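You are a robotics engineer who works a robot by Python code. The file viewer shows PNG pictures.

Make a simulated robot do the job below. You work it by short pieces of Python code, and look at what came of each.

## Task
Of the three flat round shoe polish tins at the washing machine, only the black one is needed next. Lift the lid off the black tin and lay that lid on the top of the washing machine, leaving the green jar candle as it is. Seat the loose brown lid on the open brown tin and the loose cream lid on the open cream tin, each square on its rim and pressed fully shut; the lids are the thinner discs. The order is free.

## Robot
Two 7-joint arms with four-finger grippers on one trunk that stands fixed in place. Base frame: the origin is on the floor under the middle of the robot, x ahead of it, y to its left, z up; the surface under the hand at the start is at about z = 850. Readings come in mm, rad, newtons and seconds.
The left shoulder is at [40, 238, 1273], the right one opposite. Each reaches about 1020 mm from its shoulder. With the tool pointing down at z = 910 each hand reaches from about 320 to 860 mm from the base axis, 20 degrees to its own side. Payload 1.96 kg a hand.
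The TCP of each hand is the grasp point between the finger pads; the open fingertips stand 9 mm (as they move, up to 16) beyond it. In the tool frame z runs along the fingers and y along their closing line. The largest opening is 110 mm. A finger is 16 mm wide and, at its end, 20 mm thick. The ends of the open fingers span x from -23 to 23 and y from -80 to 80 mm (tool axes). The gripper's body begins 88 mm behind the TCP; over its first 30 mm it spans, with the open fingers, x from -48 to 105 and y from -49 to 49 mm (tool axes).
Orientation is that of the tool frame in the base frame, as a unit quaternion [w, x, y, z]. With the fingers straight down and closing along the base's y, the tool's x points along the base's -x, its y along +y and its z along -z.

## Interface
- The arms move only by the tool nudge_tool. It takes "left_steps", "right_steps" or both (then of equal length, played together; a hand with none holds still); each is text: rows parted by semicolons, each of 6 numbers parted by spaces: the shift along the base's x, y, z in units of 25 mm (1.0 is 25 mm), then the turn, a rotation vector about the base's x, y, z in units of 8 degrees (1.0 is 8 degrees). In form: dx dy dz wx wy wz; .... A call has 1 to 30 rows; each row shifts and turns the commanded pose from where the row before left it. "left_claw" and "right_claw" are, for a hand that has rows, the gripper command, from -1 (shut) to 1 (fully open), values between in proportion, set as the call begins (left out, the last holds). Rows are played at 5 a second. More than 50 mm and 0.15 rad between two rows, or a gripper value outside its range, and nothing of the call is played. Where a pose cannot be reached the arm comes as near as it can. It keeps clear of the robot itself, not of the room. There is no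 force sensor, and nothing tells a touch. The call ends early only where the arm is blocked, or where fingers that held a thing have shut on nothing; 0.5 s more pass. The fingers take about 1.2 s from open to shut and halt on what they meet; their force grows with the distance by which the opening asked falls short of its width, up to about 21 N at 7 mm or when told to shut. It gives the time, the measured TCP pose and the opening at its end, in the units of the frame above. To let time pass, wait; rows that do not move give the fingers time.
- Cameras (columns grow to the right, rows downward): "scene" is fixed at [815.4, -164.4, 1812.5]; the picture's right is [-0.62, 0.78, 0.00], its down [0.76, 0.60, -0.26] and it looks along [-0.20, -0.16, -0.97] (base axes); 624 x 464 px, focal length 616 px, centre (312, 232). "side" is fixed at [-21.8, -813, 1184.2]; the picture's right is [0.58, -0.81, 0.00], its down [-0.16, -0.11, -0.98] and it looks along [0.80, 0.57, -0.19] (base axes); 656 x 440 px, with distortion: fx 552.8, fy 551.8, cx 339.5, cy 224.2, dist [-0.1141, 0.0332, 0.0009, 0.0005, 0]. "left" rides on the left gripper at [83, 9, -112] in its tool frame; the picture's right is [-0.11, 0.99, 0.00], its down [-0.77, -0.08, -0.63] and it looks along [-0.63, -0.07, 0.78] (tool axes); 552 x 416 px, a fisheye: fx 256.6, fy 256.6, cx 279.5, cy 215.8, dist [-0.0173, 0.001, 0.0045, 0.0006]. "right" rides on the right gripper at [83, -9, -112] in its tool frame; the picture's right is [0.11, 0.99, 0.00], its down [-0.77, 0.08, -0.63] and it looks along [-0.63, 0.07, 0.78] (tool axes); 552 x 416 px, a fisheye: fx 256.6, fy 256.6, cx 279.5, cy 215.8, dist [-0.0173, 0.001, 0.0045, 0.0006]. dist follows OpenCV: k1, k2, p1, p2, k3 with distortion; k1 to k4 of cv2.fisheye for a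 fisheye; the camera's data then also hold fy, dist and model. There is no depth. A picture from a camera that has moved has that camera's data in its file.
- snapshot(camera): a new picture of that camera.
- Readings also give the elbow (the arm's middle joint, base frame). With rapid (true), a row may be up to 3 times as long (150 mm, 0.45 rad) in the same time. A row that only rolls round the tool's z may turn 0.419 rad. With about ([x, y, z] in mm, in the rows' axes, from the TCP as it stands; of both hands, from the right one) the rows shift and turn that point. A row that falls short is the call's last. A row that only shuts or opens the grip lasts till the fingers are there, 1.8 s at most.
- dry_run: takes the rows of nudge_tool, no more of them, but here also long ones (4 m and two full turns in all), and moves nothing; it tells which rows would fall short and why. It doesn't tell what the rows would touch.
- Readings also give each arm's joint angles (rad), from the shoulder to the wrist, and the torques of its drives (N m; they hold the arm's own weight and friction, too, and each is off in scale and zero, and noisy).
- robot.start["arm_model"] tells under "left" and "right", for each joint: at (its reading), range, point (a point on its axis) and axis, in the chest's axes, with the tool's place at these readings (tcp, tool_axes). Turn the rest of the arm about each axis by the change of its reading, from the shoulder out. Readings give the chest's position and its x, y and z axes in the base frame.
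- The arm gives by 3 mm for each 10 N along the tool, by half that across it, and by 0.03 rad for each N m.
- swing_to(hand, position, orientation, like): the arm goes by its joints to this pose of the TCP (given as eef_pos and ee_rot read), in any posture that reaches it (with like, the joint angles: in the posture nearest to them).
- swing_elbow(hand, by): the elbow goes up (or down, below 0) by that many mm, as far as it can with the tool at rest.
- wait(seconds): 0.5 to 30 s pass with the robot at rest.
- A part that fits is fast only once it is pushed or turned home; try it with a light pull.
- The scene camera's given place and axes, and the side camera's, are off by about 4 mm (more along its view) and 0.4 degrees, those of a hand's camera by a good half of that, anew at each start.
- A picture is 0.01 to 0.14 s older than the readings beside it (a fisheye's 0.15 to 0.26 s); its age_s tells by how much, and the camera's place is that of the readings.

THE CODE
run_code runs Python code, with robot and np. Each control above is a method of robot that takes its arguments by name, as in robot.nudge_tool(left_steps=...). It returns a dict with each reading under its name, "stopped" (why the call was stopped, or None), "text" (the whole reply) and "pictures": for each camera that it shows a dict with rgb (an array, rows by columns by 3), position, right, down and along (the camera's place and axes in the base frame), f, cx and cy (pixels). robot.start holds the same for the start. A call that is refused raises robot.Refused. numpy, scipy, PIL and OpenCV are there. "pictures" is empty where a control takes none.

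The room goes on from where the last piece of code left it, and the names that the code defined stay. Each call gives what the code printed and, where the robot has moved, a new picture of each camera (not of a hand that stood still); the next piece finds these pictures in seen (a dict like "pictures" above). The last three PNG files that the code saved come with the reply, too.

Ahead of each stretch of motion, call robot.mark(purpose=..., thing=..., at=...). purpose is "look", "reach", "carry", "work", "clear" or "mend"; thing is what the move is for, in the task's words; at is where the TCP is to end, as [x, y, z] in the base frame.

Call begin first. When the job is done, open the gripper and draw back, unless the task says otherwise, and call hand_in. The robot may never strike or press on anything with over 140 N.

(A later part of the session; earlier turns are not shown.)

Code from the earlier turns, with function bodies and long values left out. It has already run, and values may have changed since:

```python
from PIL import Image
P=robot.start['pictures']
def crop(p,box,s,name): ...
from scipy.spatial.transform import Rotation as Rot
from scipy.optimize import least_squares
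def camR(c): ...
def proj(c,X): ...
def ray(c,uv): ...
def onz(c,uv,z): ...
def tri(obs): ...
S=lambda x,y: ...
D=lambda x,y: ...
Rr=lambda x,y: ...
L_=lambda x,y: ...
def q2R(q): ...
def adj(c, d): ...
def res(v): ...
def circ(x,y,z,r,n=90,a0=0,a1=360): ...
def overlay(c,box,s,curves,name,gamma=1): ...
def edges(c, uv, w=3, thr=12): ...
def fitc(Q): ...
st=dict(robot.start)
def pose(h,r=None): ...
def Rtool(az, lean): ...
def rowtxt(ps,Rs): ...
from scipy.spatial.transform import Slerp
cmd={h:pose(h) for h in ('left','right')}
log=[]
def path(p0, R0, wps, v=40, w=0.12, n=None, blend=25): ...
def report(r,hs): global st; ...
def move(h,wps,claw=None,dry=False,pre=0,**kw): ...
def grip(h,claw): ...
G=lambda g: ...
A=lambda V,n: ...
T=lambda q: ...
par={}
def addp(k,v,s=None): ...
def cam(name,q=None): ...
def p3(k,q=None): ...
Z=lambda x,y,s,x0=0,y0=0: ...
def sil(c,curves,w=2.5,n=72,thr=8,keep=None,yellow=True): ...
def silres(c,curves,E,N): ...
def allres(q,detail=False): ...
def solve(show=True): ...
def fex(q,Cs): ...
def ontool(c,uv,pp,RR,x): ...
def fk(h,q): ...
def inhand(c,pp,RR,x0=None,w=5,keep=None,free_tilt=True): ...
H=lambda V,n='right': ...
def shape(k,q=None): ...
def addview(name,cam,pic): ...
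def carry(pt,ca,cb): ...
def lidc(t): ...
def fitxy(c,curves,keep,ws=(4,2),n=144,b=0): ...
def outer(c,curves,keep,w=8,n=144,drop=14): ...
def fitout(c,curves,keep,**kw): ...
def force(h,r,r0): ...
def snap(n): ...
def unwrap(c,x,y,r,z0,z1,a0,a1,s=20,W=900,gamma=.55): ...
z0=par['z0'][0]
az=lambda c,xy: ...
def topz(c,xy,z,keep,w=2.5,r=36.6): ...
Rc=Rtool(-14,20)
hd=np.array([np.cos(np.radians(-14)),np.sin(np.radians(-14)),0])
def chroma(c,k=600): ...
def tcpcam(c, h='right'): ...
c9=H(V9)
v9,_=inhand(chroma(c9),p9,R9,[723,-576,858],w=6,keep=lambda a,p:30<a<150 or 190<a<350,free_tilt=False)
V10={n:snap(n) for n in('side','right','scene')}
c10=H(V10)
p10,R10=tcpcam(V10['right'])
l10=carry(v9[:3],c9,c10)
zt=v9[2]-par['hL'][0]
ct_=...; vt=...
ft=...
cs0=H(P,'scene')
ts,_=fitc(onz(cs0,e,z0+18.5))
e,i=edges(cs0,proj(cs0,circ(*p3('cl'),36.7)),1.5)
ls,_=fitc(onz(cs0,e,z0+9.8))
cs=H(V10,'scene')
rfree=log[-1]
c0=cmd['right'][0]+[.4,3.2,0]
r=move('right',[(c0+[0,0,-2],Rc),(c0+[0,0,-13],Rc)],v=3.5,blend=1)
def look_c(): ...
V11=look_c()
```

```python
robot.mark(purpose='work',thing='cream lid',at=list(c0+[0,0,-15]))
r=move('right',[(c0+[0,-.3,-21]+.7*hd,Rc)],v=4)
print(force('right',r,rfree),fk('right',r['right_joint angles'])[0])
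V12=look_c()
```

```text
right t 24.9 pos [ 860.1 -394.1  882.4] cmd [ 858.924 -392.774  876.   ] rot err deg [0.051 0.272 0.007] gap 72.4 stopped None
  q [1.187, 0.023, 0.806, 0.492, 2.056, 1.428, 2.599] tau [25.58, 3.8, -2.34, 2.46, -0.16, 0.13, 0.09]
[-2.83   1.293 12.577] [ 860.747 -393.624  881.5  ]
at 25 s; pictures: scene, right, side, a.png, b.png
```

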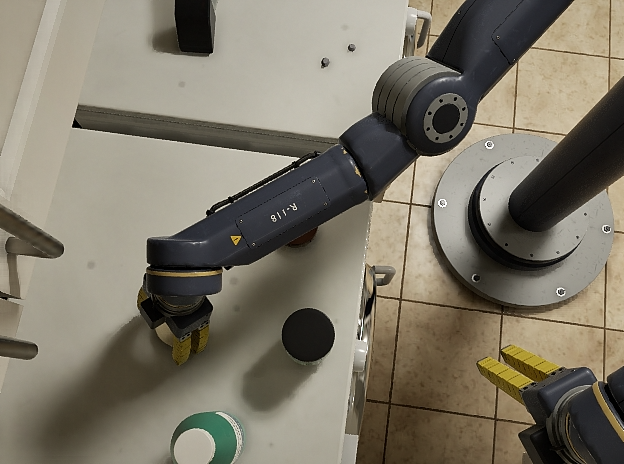

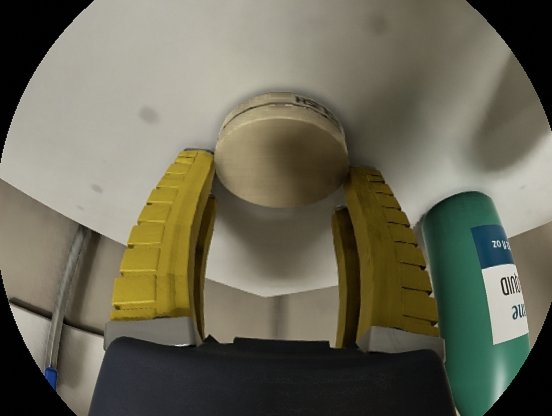

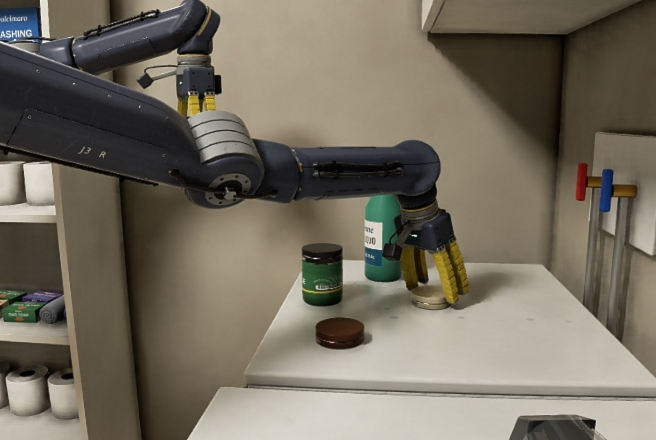

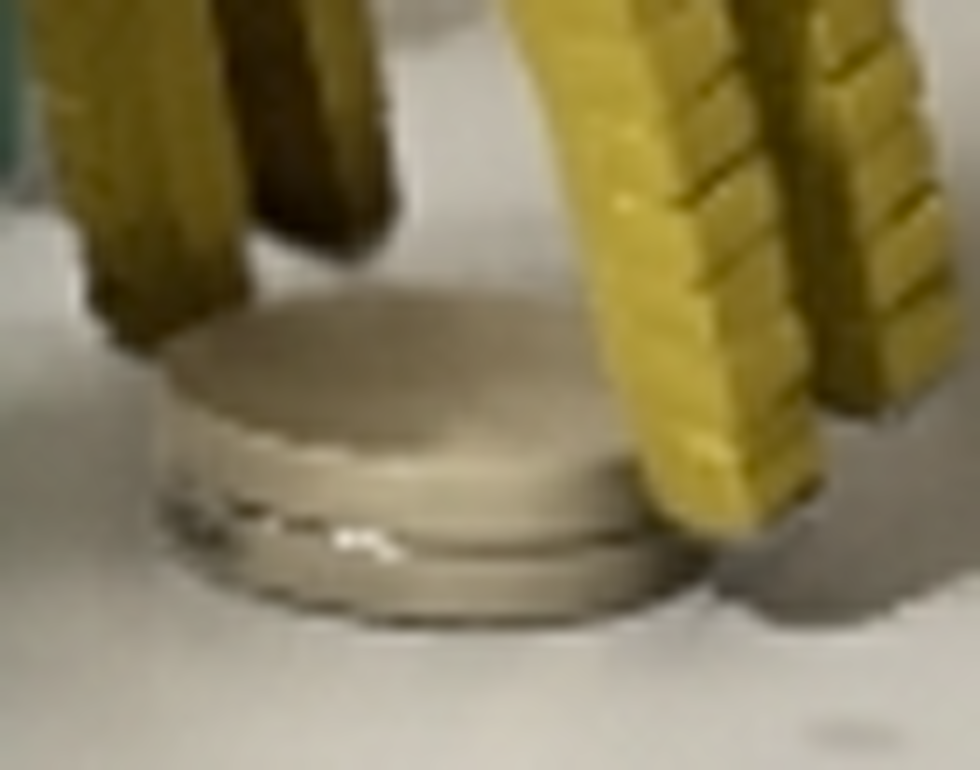

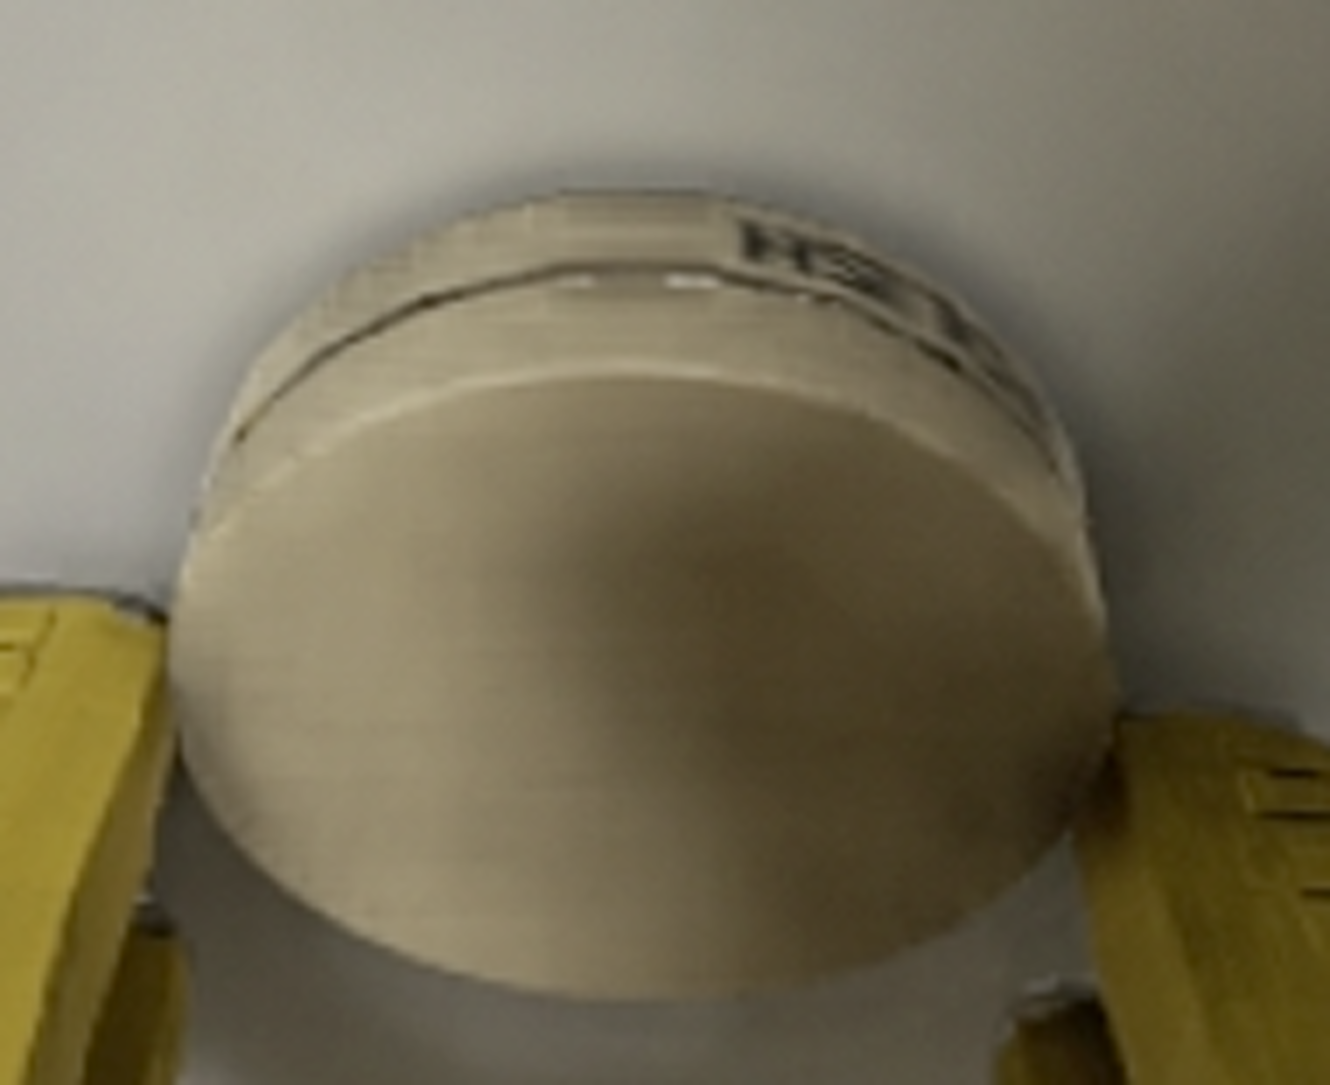

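```python
ims=[]
for V in (V11,V12):
    c=H(V); pp,RR=tcpcam(V['right'])
    t=carry(v9[:3],c9,c)
    # top circle: far silhouette and side edges
    cv=lambda v:[circ(v[0],v[1],v[2]-.3,36.6,180),circ(v[0],v[1],v[2]-9.5,36.9,180),circ(v[0],v[1],v[2]-21,36.7,180)]
    v=t
    for w in (3,2):
        E,N=sil(c,cv(v),w=w,n=144,keep=lambda a,p:25<a<160 or 182<a<192 or a>352,yellow=False,thr=4)
        v=least_squares(lambda v:silres(c,cv(v),E,N),v,loss='soft_l1',f_scale=.2).x
    print(v,pp)
    a=az(c,v[:2]); ims.append(unwrap(c,v[0],v[1],36.8,v[2]-26,v[2]+5,a-60,a+60,W=700,gamma=.9)[:620])
Image.fromarray(np.hstack(ims)).save('a.png')
ims=[]
for V in (V11,V12):
    c=H(V,'side'); a=az(c,par['ct']); ims.append(unwrap(c,*par['ct'],36.7,z0-5,z0+30,a-70,a+70,W=700,gamma=.9))
    print(topz(c,par['ct'],z0+22,lambda a,p:180<a<360 and 420<p[0]<438))
print('brown',topz(c,par['bt']+[-1.7,.8],z0+22,lambda a,p:180<a<360 and 327<p[0]<350))
Image.fromarray(np.hstack(ims)).save('b.png')
```

```text
[ 848.325 -391.514  871.459] [ 857.787 -393.685  887.012]
[ 850.674 -391.019  867.292] [ 860.52  -393.384  881.484]
(np.float64(871.0703653277722), 36)
(np.float64(870.5502645338211), 27)
brown (np.float64(870.1306382318642), 45)
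at 25 s; pictures: a.png, b.png
```

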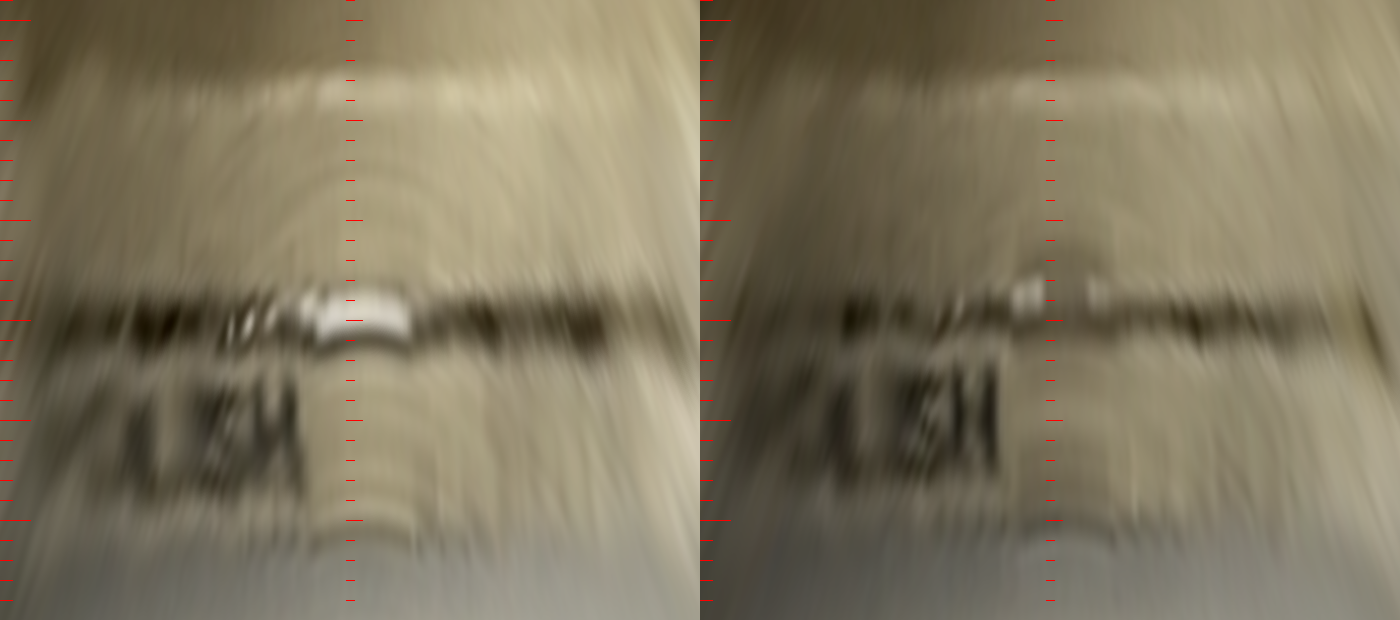

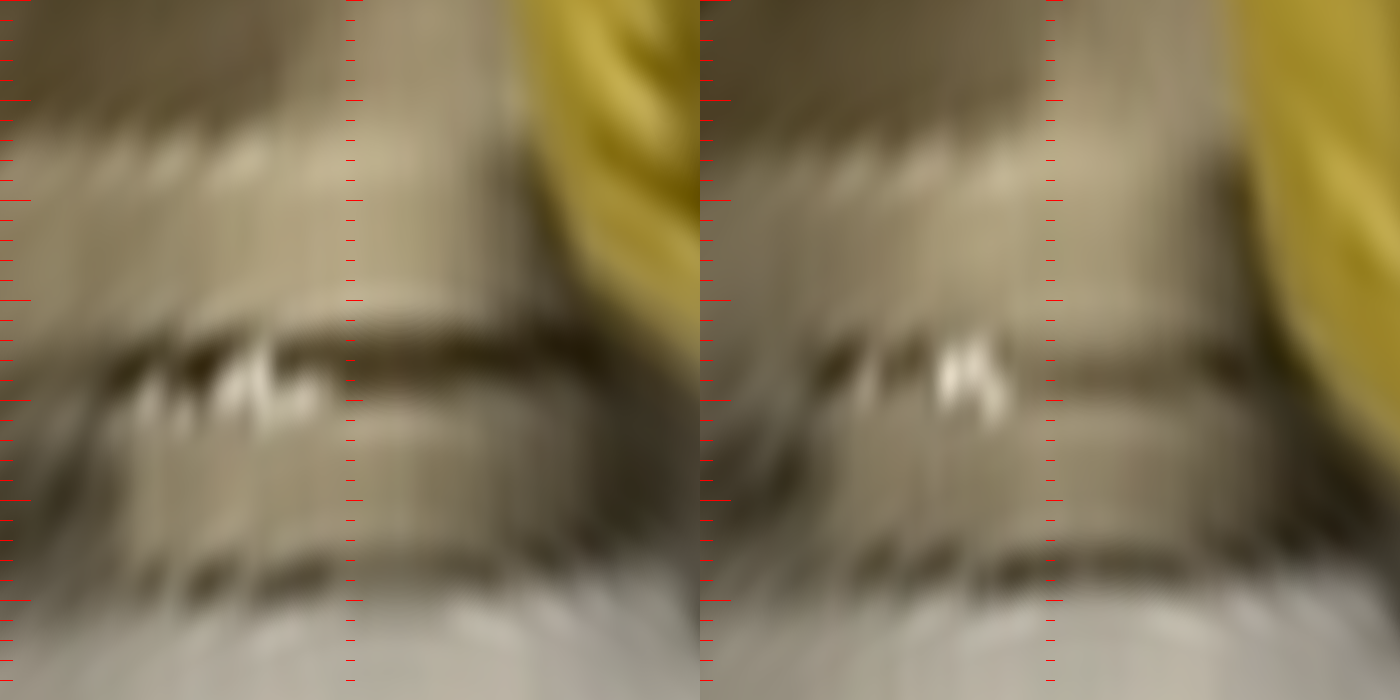

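```python
robot.mark(purpose='work',thing='cream lid',at=list(c0+[0,0,-8]))
r=move('right',[(c0+[0,-.3,-8]+.7*hd,Rc)],v=6)
print(force('right',r,rfree),fk('right',r['right_joint angles'])[0])
V13=look_c()
ims=[]
for V in (V12,V13):
    c=H(V,'side'); a=az(c,par['ct']); ims.append(unwrap(c,*par['ct'],36.7,z0-5,z0+32,a-70,a+70,W=700,gamma=.9))
Image.fromarray(np.hstack(ims)).save('c.png')
```

```text
right t 26.2 pos [ 858.7 -394.   888.8] cmd [ 858.924 -392.774  889.   ] rot err deg [0.038 0.16  0.009] gap 71.6 stopped None
  q [1.178, 0.005, 0.806, 0.548, 2.046, 1.464, 2.564] tau [34.01, 4.38, -5.65, 5.25, -0.29, -0.04, 0.0]
[0.963 0.852 0.229] [ 859.197 -393.045  888.484]
at 26 s; pictures: scene, right, side, a.png, b.png, c.png
```

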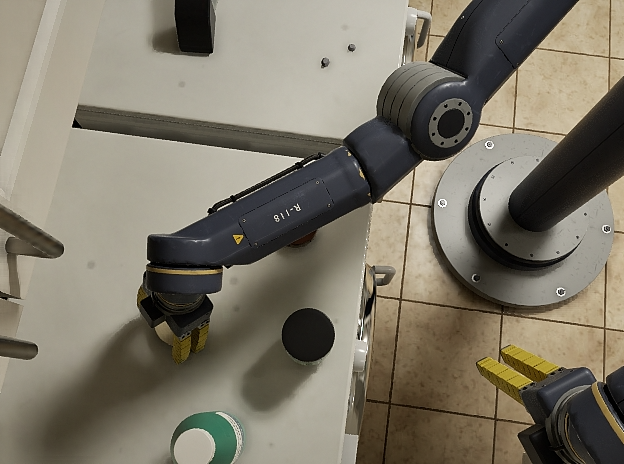

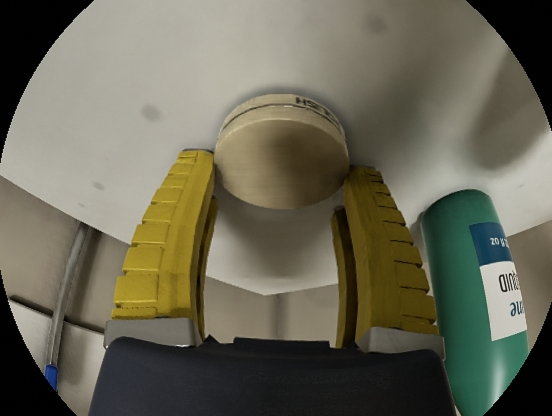

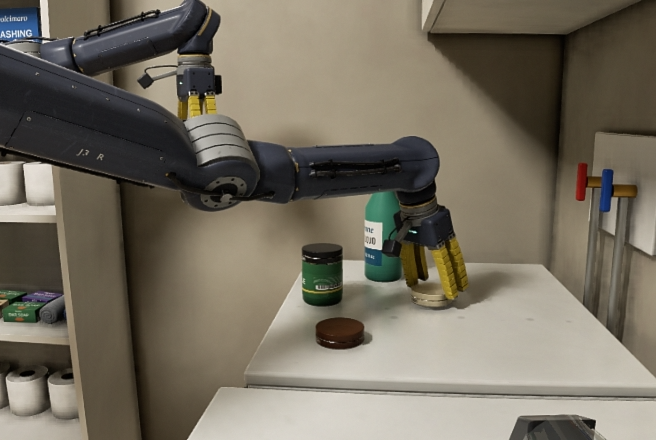

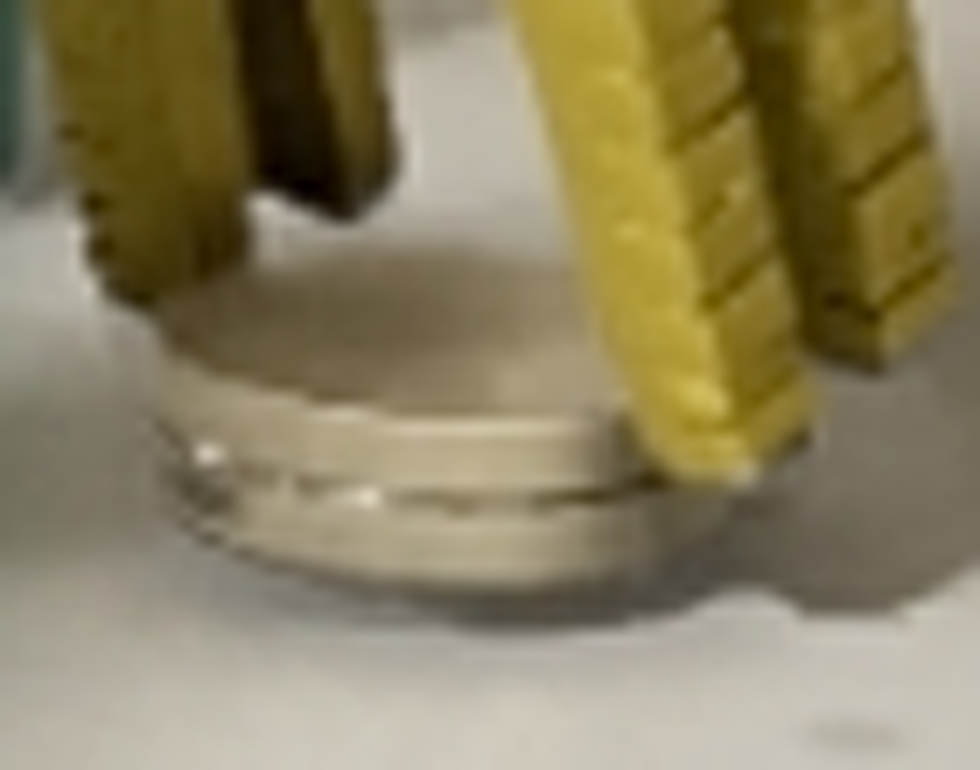

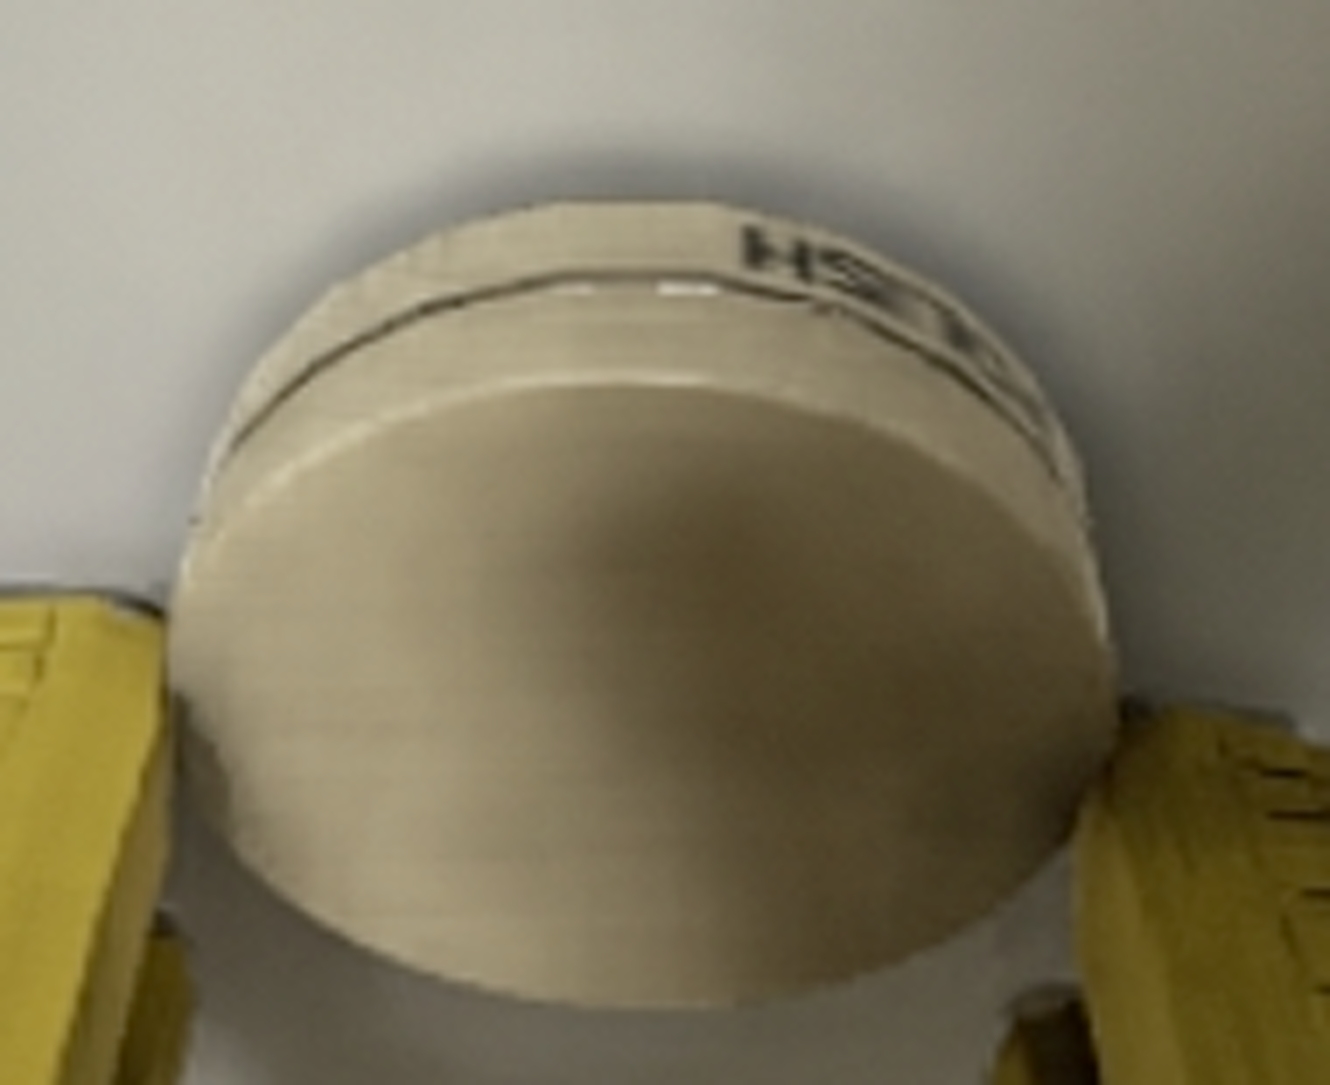

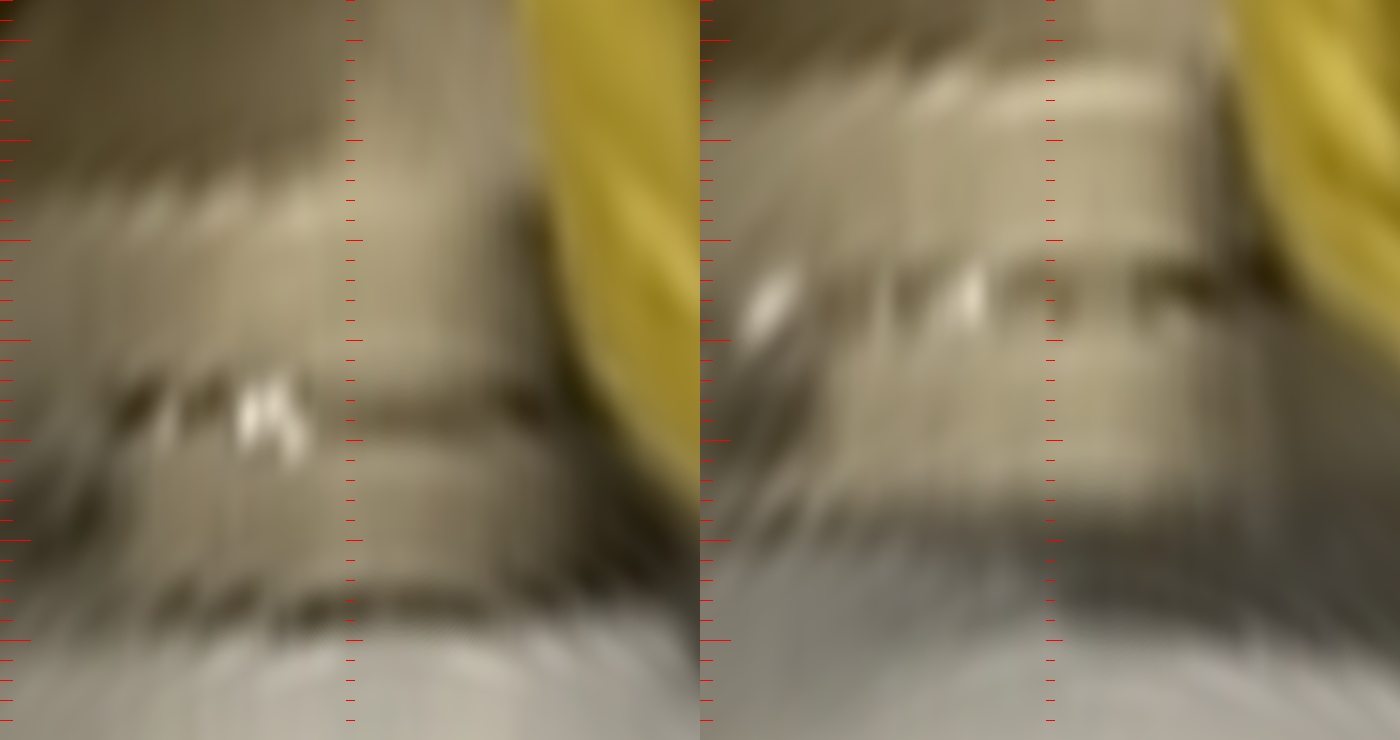

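```python
robot.mark(purpose='work',thing='cream lid',at=list(c0+[0,0,-15]))
r=move('right',[(c0+[0,-.3,-15]+.7*hd,Rc)],v=5)
robot.mark(purpose='clear',thing='cream lid',at=[852,-391,925])
r=grip('right',G(86))
Rk=Rtool(30,0)
sl=Slerp([0,1],Rot.from_matrix(np.array([Rc,Rk])))
wp=[((852,-391,925),Rc),((805,-340,992),sl(.4).as_matrix()),((747.8,-220.3,984),Rk)]
move('right',wp+[((747.8,-220.3,953),Rk)],dry=True)
robot.mark(purpose='reach',thing='lid of the black tin',at=[747.8,-220.8,954])
r=move('right',wp,v=35,w=.11,blend=18)
```

```text
right t 27.0 pos [ 859.7 -393.6  882.4] cmd [ 858.924 -392.774  882.   ] rot err deg [0.038 0.16  0.009] gap 71.6 stopped None
  q [1.178, 0.01, 0.81, 0.527, 2.049, 1.443, 2.58] tau [33.41, 3.93, -4.82, 4.32, -0.16, -0.07, 0.05]
right t 27.8 pos [ 860.5 -393.3  881.3] cmd [ 858.924 -392.774  882.   ] rot err deg [0.038 0.16  0.009] gap 87.2 stopped None
  q [1.178, 0.012, 0.81, 0.524, 2.051, 1.44, 2.581] tau [34.01, 4.42, -5.09, 5.08, -0.09, -0.08, 0.02]
11 every row is in reach
right t 30.4 pos [ 748.4 -220.2  984.4] cmd [ 747.8 -220.3  984. ] rot err deg [-0.14   0.081  0.018] gap 87.2 stopped None
  q [1.107, -0.307, 0.611, 1.073, 1.381, 2.548, 1.225] tau [33.02, 0.8, -7.01, 4.51, -0.21, 0.47, 0.1]
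at 30 s; pictures: scene, right, side
```

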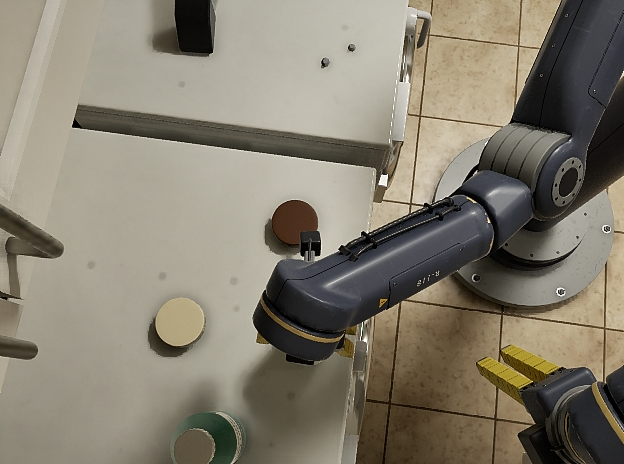

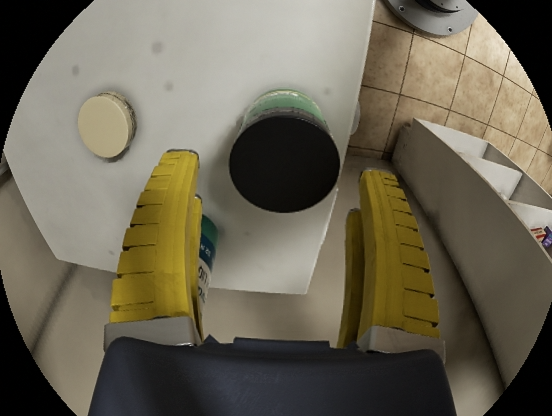

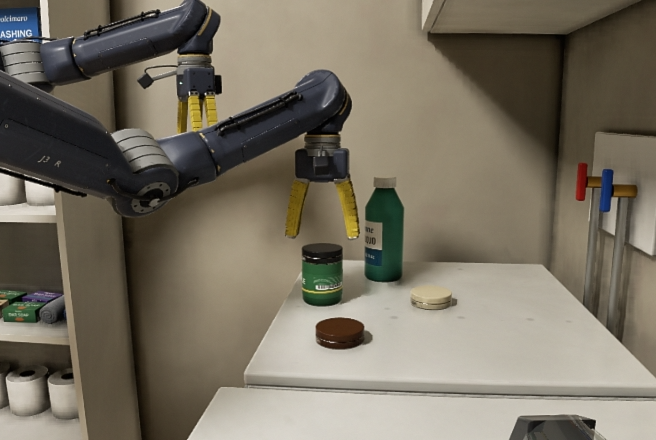

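```python
V14=dict(seen); c14=H(V14); p14,R14=tcpcam(V14['right']); print(p14,fk('right',st['right_joint angles'])[0])
cv=lambda v:[circ(v[0],v[1],v[2]-.3,36.6,180)]
v=p3('k')
for w in (7,3,2):
    E,N=sil(c14,cv(v),w=w,n=144,keep=lambda a,p:a<195 or a>345,yellow=False)
    s=least_squares(lambda v:silres(c14,cv(v),E,N),v,loss='soft_l1',f_scale=.2); v=s.x
vk=v; print(v,np.median(abs(s.fun)),'rel',v-p14,(v-p14)@R14)
overlay(c14,(200,70,370,225),7,lidc(vk),'a.png',.5)
T=lambda q:p14+np.atleast_2d(q)@R14.T
overlay(H(V14,'side'),(270,195,380,315),9,lidc(vk)+[T([[x,y,14.5] for x in np.r_[np.linspace(-22,-8,4),np.linspace(8,22,4)] for y in (-50,50)])],'b.png',.6)
ims=[]
c=H(V14,'side')
for xy,zb in ((par['bt']+[-1.7,.8],z0),(par['ct']+[2,1],z0),(par['k'],z0+77.5)):
    a=az(c,xy); ims.append(unwrap(c,*xy,36.7,zb-5,zb+30,a-60,a+60,W=480,gamma=.6)[:700])
Image.fromarray(np.hstack(ims)).save('c.png')
```

```text
[ 749.091 -221.554  983.272] [ 748.303 -221.159  983.179]
[ 745.561 -219.194  947.482] 0.09528378237797597 rel [ -3.53   2.36 -35.79] [ 1.793  3.864 35.788]
at 30 s; pictures: a.png, b.png, c.png
```

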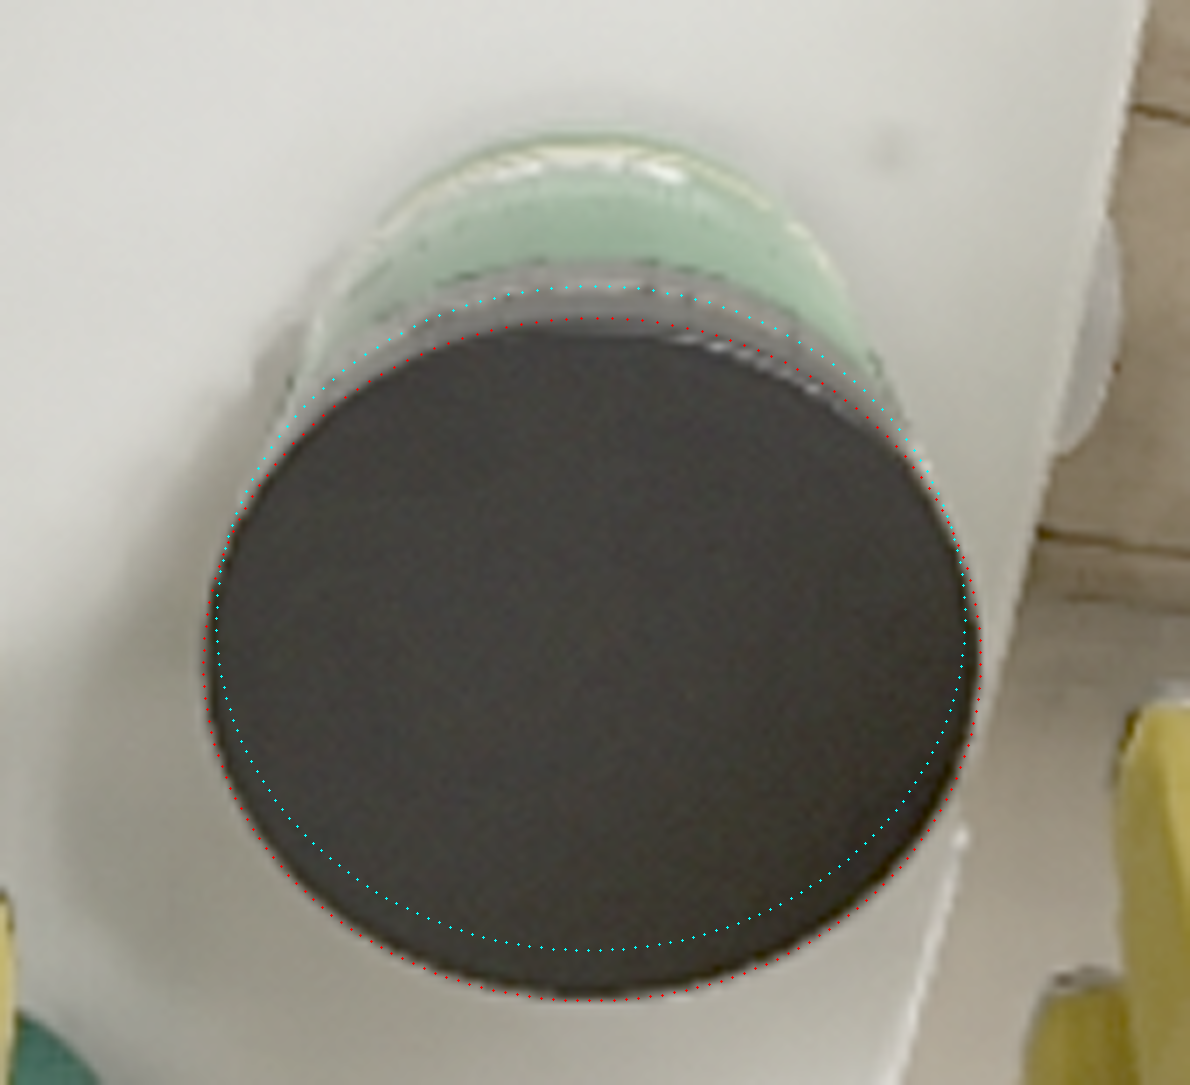

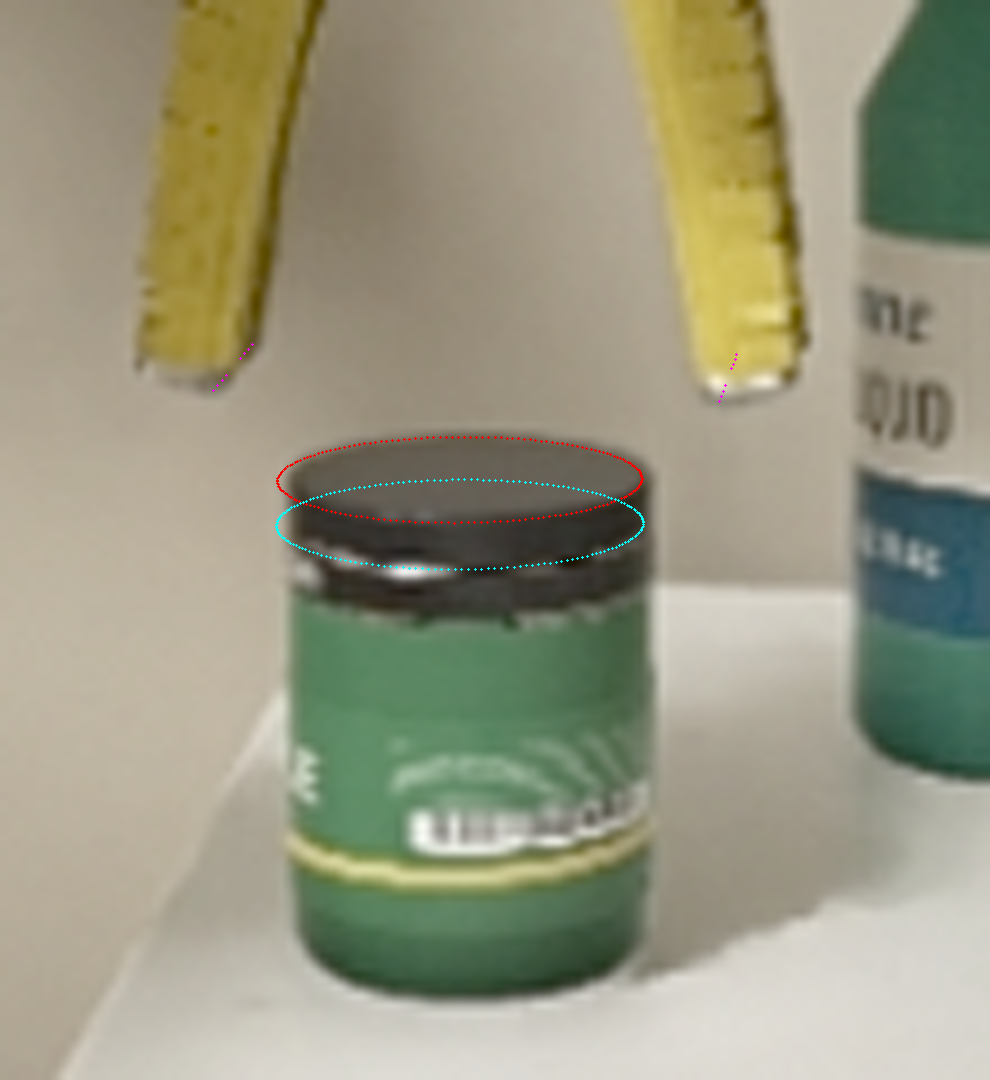

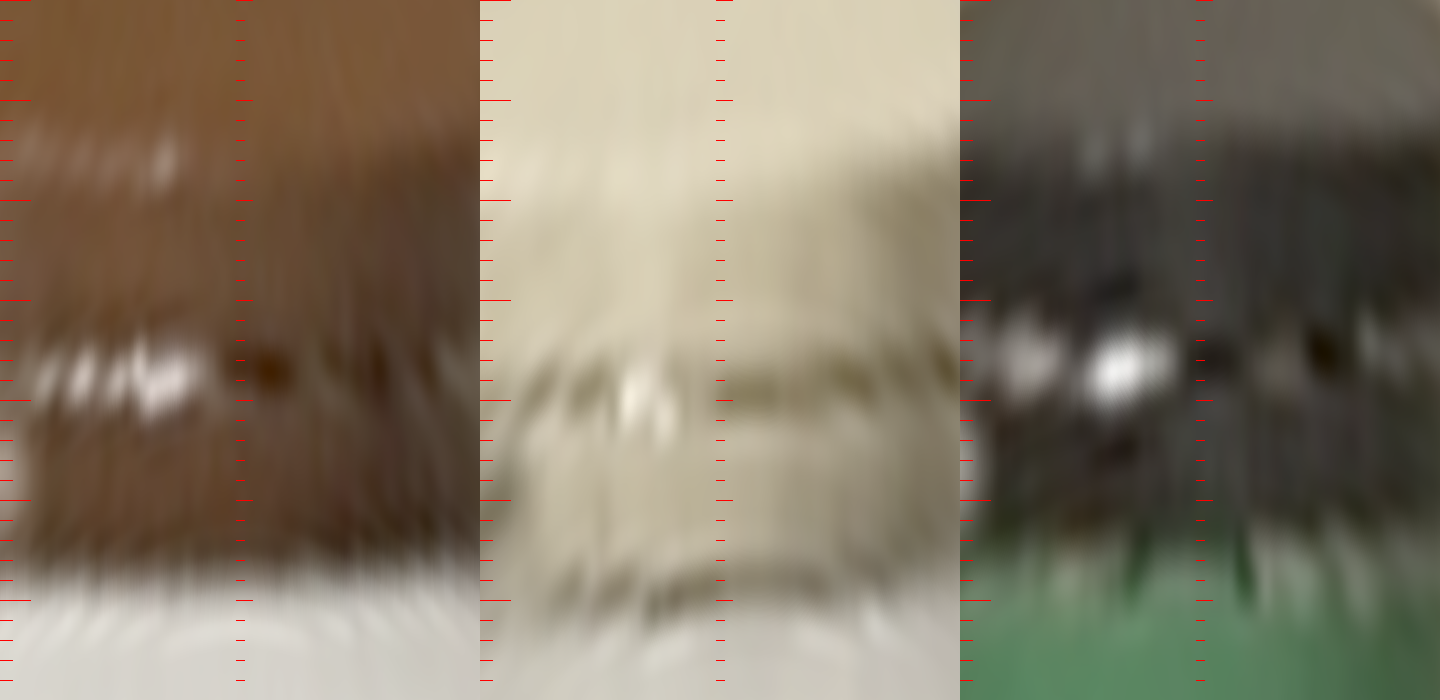

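```python
import time; time.sleep(.4)
V15={n:snap(n) for n in('side','right')}; c15=H(V15); p15,R15=tcpcam(V15['right']); print(p15)
v=vk
for w in (6,3,2):
    E,N=sil(c15,cv(v),w=w,n=144,keep=lambda a,p:a<195 or a>345,yellow=False)
    s=least_squares(lambda v:silres(c15,cv(v),E,N),v,loss='soft_l1',f_scale=.2); v=s.x
vk=v; print(v,np.median(abs(s.fun)),'rel',v-p15,(v-p15)@R15)
```

```text
[ 749.091 -221.554  983.272]
[ 745.563 -219.202  947.482] 0.09843148687008352 rel [ -3.527   2.352 -35.79 ] [ 1.795  3.857 35.789]
at 30 s; pictures: none, as the robot has not moved
```

```python
k0=np.array([747.8-3.0,-220.3+1.9,956.2])
robot.mark(purpose='reach',thing='lid of the black tin',at=list(k0))
r=move('right',[(k0,Rk)],v=14); rfree=r
def look_k():
    V={n:snap(n) for n in('side','right')}
    overlay(V['side'],(270,215,380,315),10,[],'a.png',.55)
    overlay(V['right'],(170,80,400,260),5,[],'b.png',.55)
    return V
V16=look_k(); c16=H(V16); p16,R16=tcpcam(V16['right'])
v=vk
for w in (6,3,2):
    E,N=sil(c16,cv(v),w=w,n=144,keep=lambda a,p:a<195 or a>345,yellow=True)
    s=least_squares(lambda v:silres(c16,cv(v),E,N),v,loss='soft_l1',f_scale=.2); v=s.x
print(v,np.median(abs(s.fun)),'rel',v-p16,(v-p16)@R16)
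```

```text
right t 31.9 pos [ 745.9 -220.3  955.3] cmd [ 744.8 -218.4  956.2] rot err deg [-0.03   0.111 -0.093] gap 87.2 stopped None
  q [1.066, -0.3, 0.595, 1.07, 1.461, 2.485, 1.29] tau [31.71, 0.14, -7.05, 5.51, -0.16, 0.12, -0.02]
[ 747.597 -221.24   945.978] 0.08933307584831596 rel [ 0.969 -0.01  -9.027] [-0.858 -0.489  9.025]
at 32 s; pictures: scene, right, side, a.png, b.png
```

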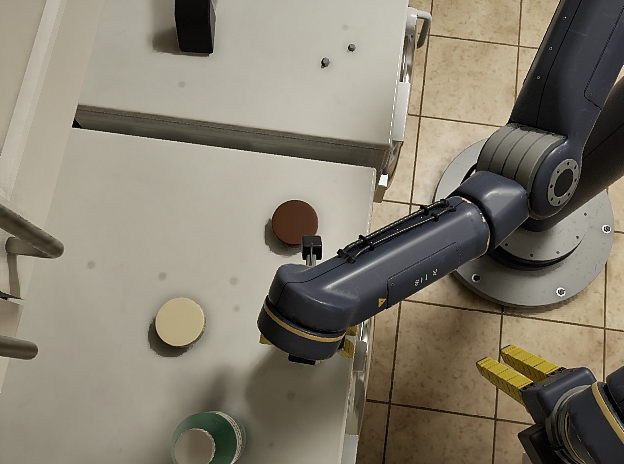

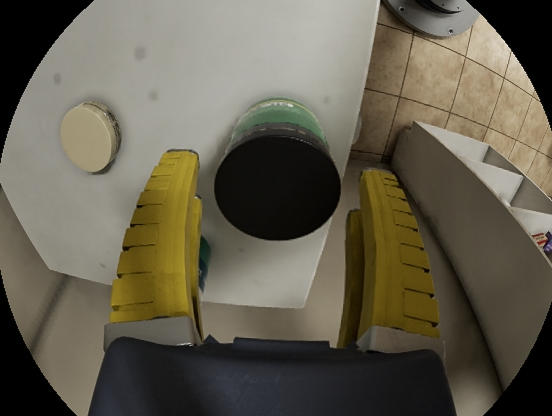

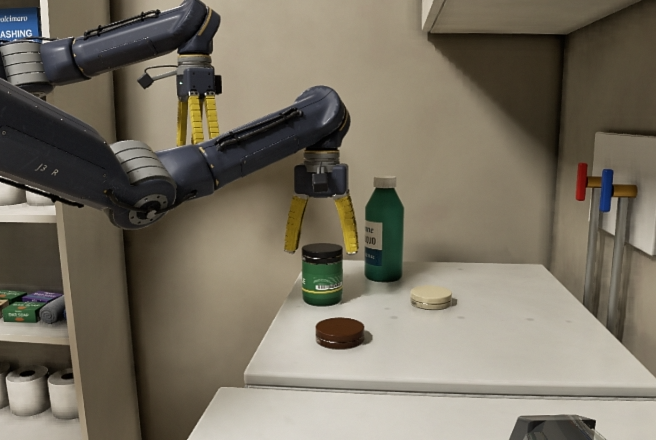

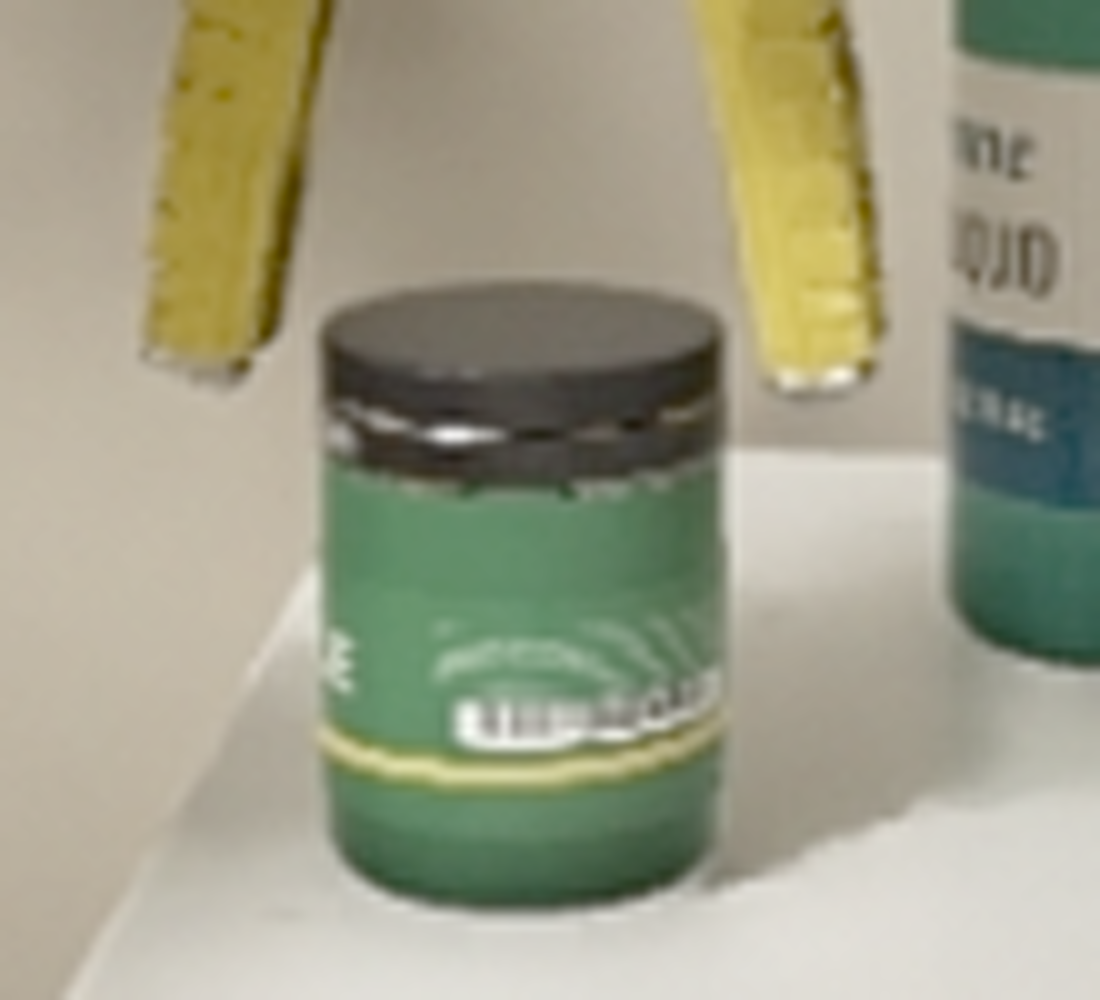

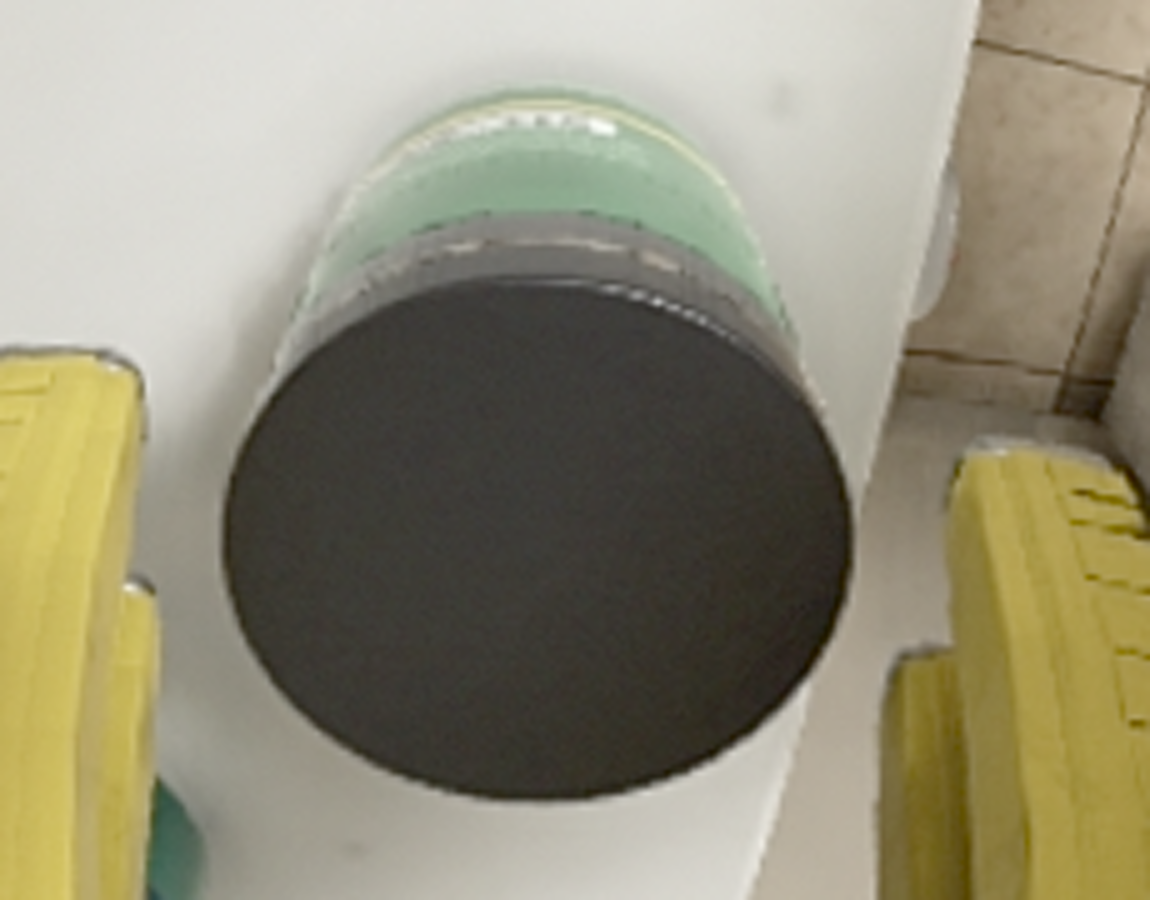

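```python
r=grip('right',G(60))
robot.mark(purpose='work',thing='lid of the black tin',at=list(k0+[0,0,5.5]))
r=move('right',[(k0+[0,0,5.5],Rk)],v=3)
print(force('right',r,rfree),fk('right',r['right_joint angles'])[0])
V17=look_k()
```

```text
right t 33.3 pos [ 745.9 -220.1  955.8] cmd [ 744.8 -218.4  956.2] rot err deg [ 0.     0.    -0.204] gap 66.7 stopped None
  q [1.066, -0.302, 0.597, 1.072, 1.459, 2.487, 1.288] tau [32.0, -0.62, -7.09, 5.8, -0.22, 0.44, -0.19]
right t 34.4 pos [ 745.1 -220.7  961.4] cmd [ 744.8 -218.4  961.7] rot err deg [-0.14   0.081 -0.204] gap 66.6 stopped None
  q [1.072, -0.304, 0.6, 1.077, 1.442, 2.501, 1.272] tau [32.2, 0.53, -6.46, 4.94, -0.36, 0.4, -0.02]
[ 3.56  -0.392 -0.91 ] [ 745.389 -220.611  961.593]
at 34 s; pictures: scene, right, side, a.png, b.png
```

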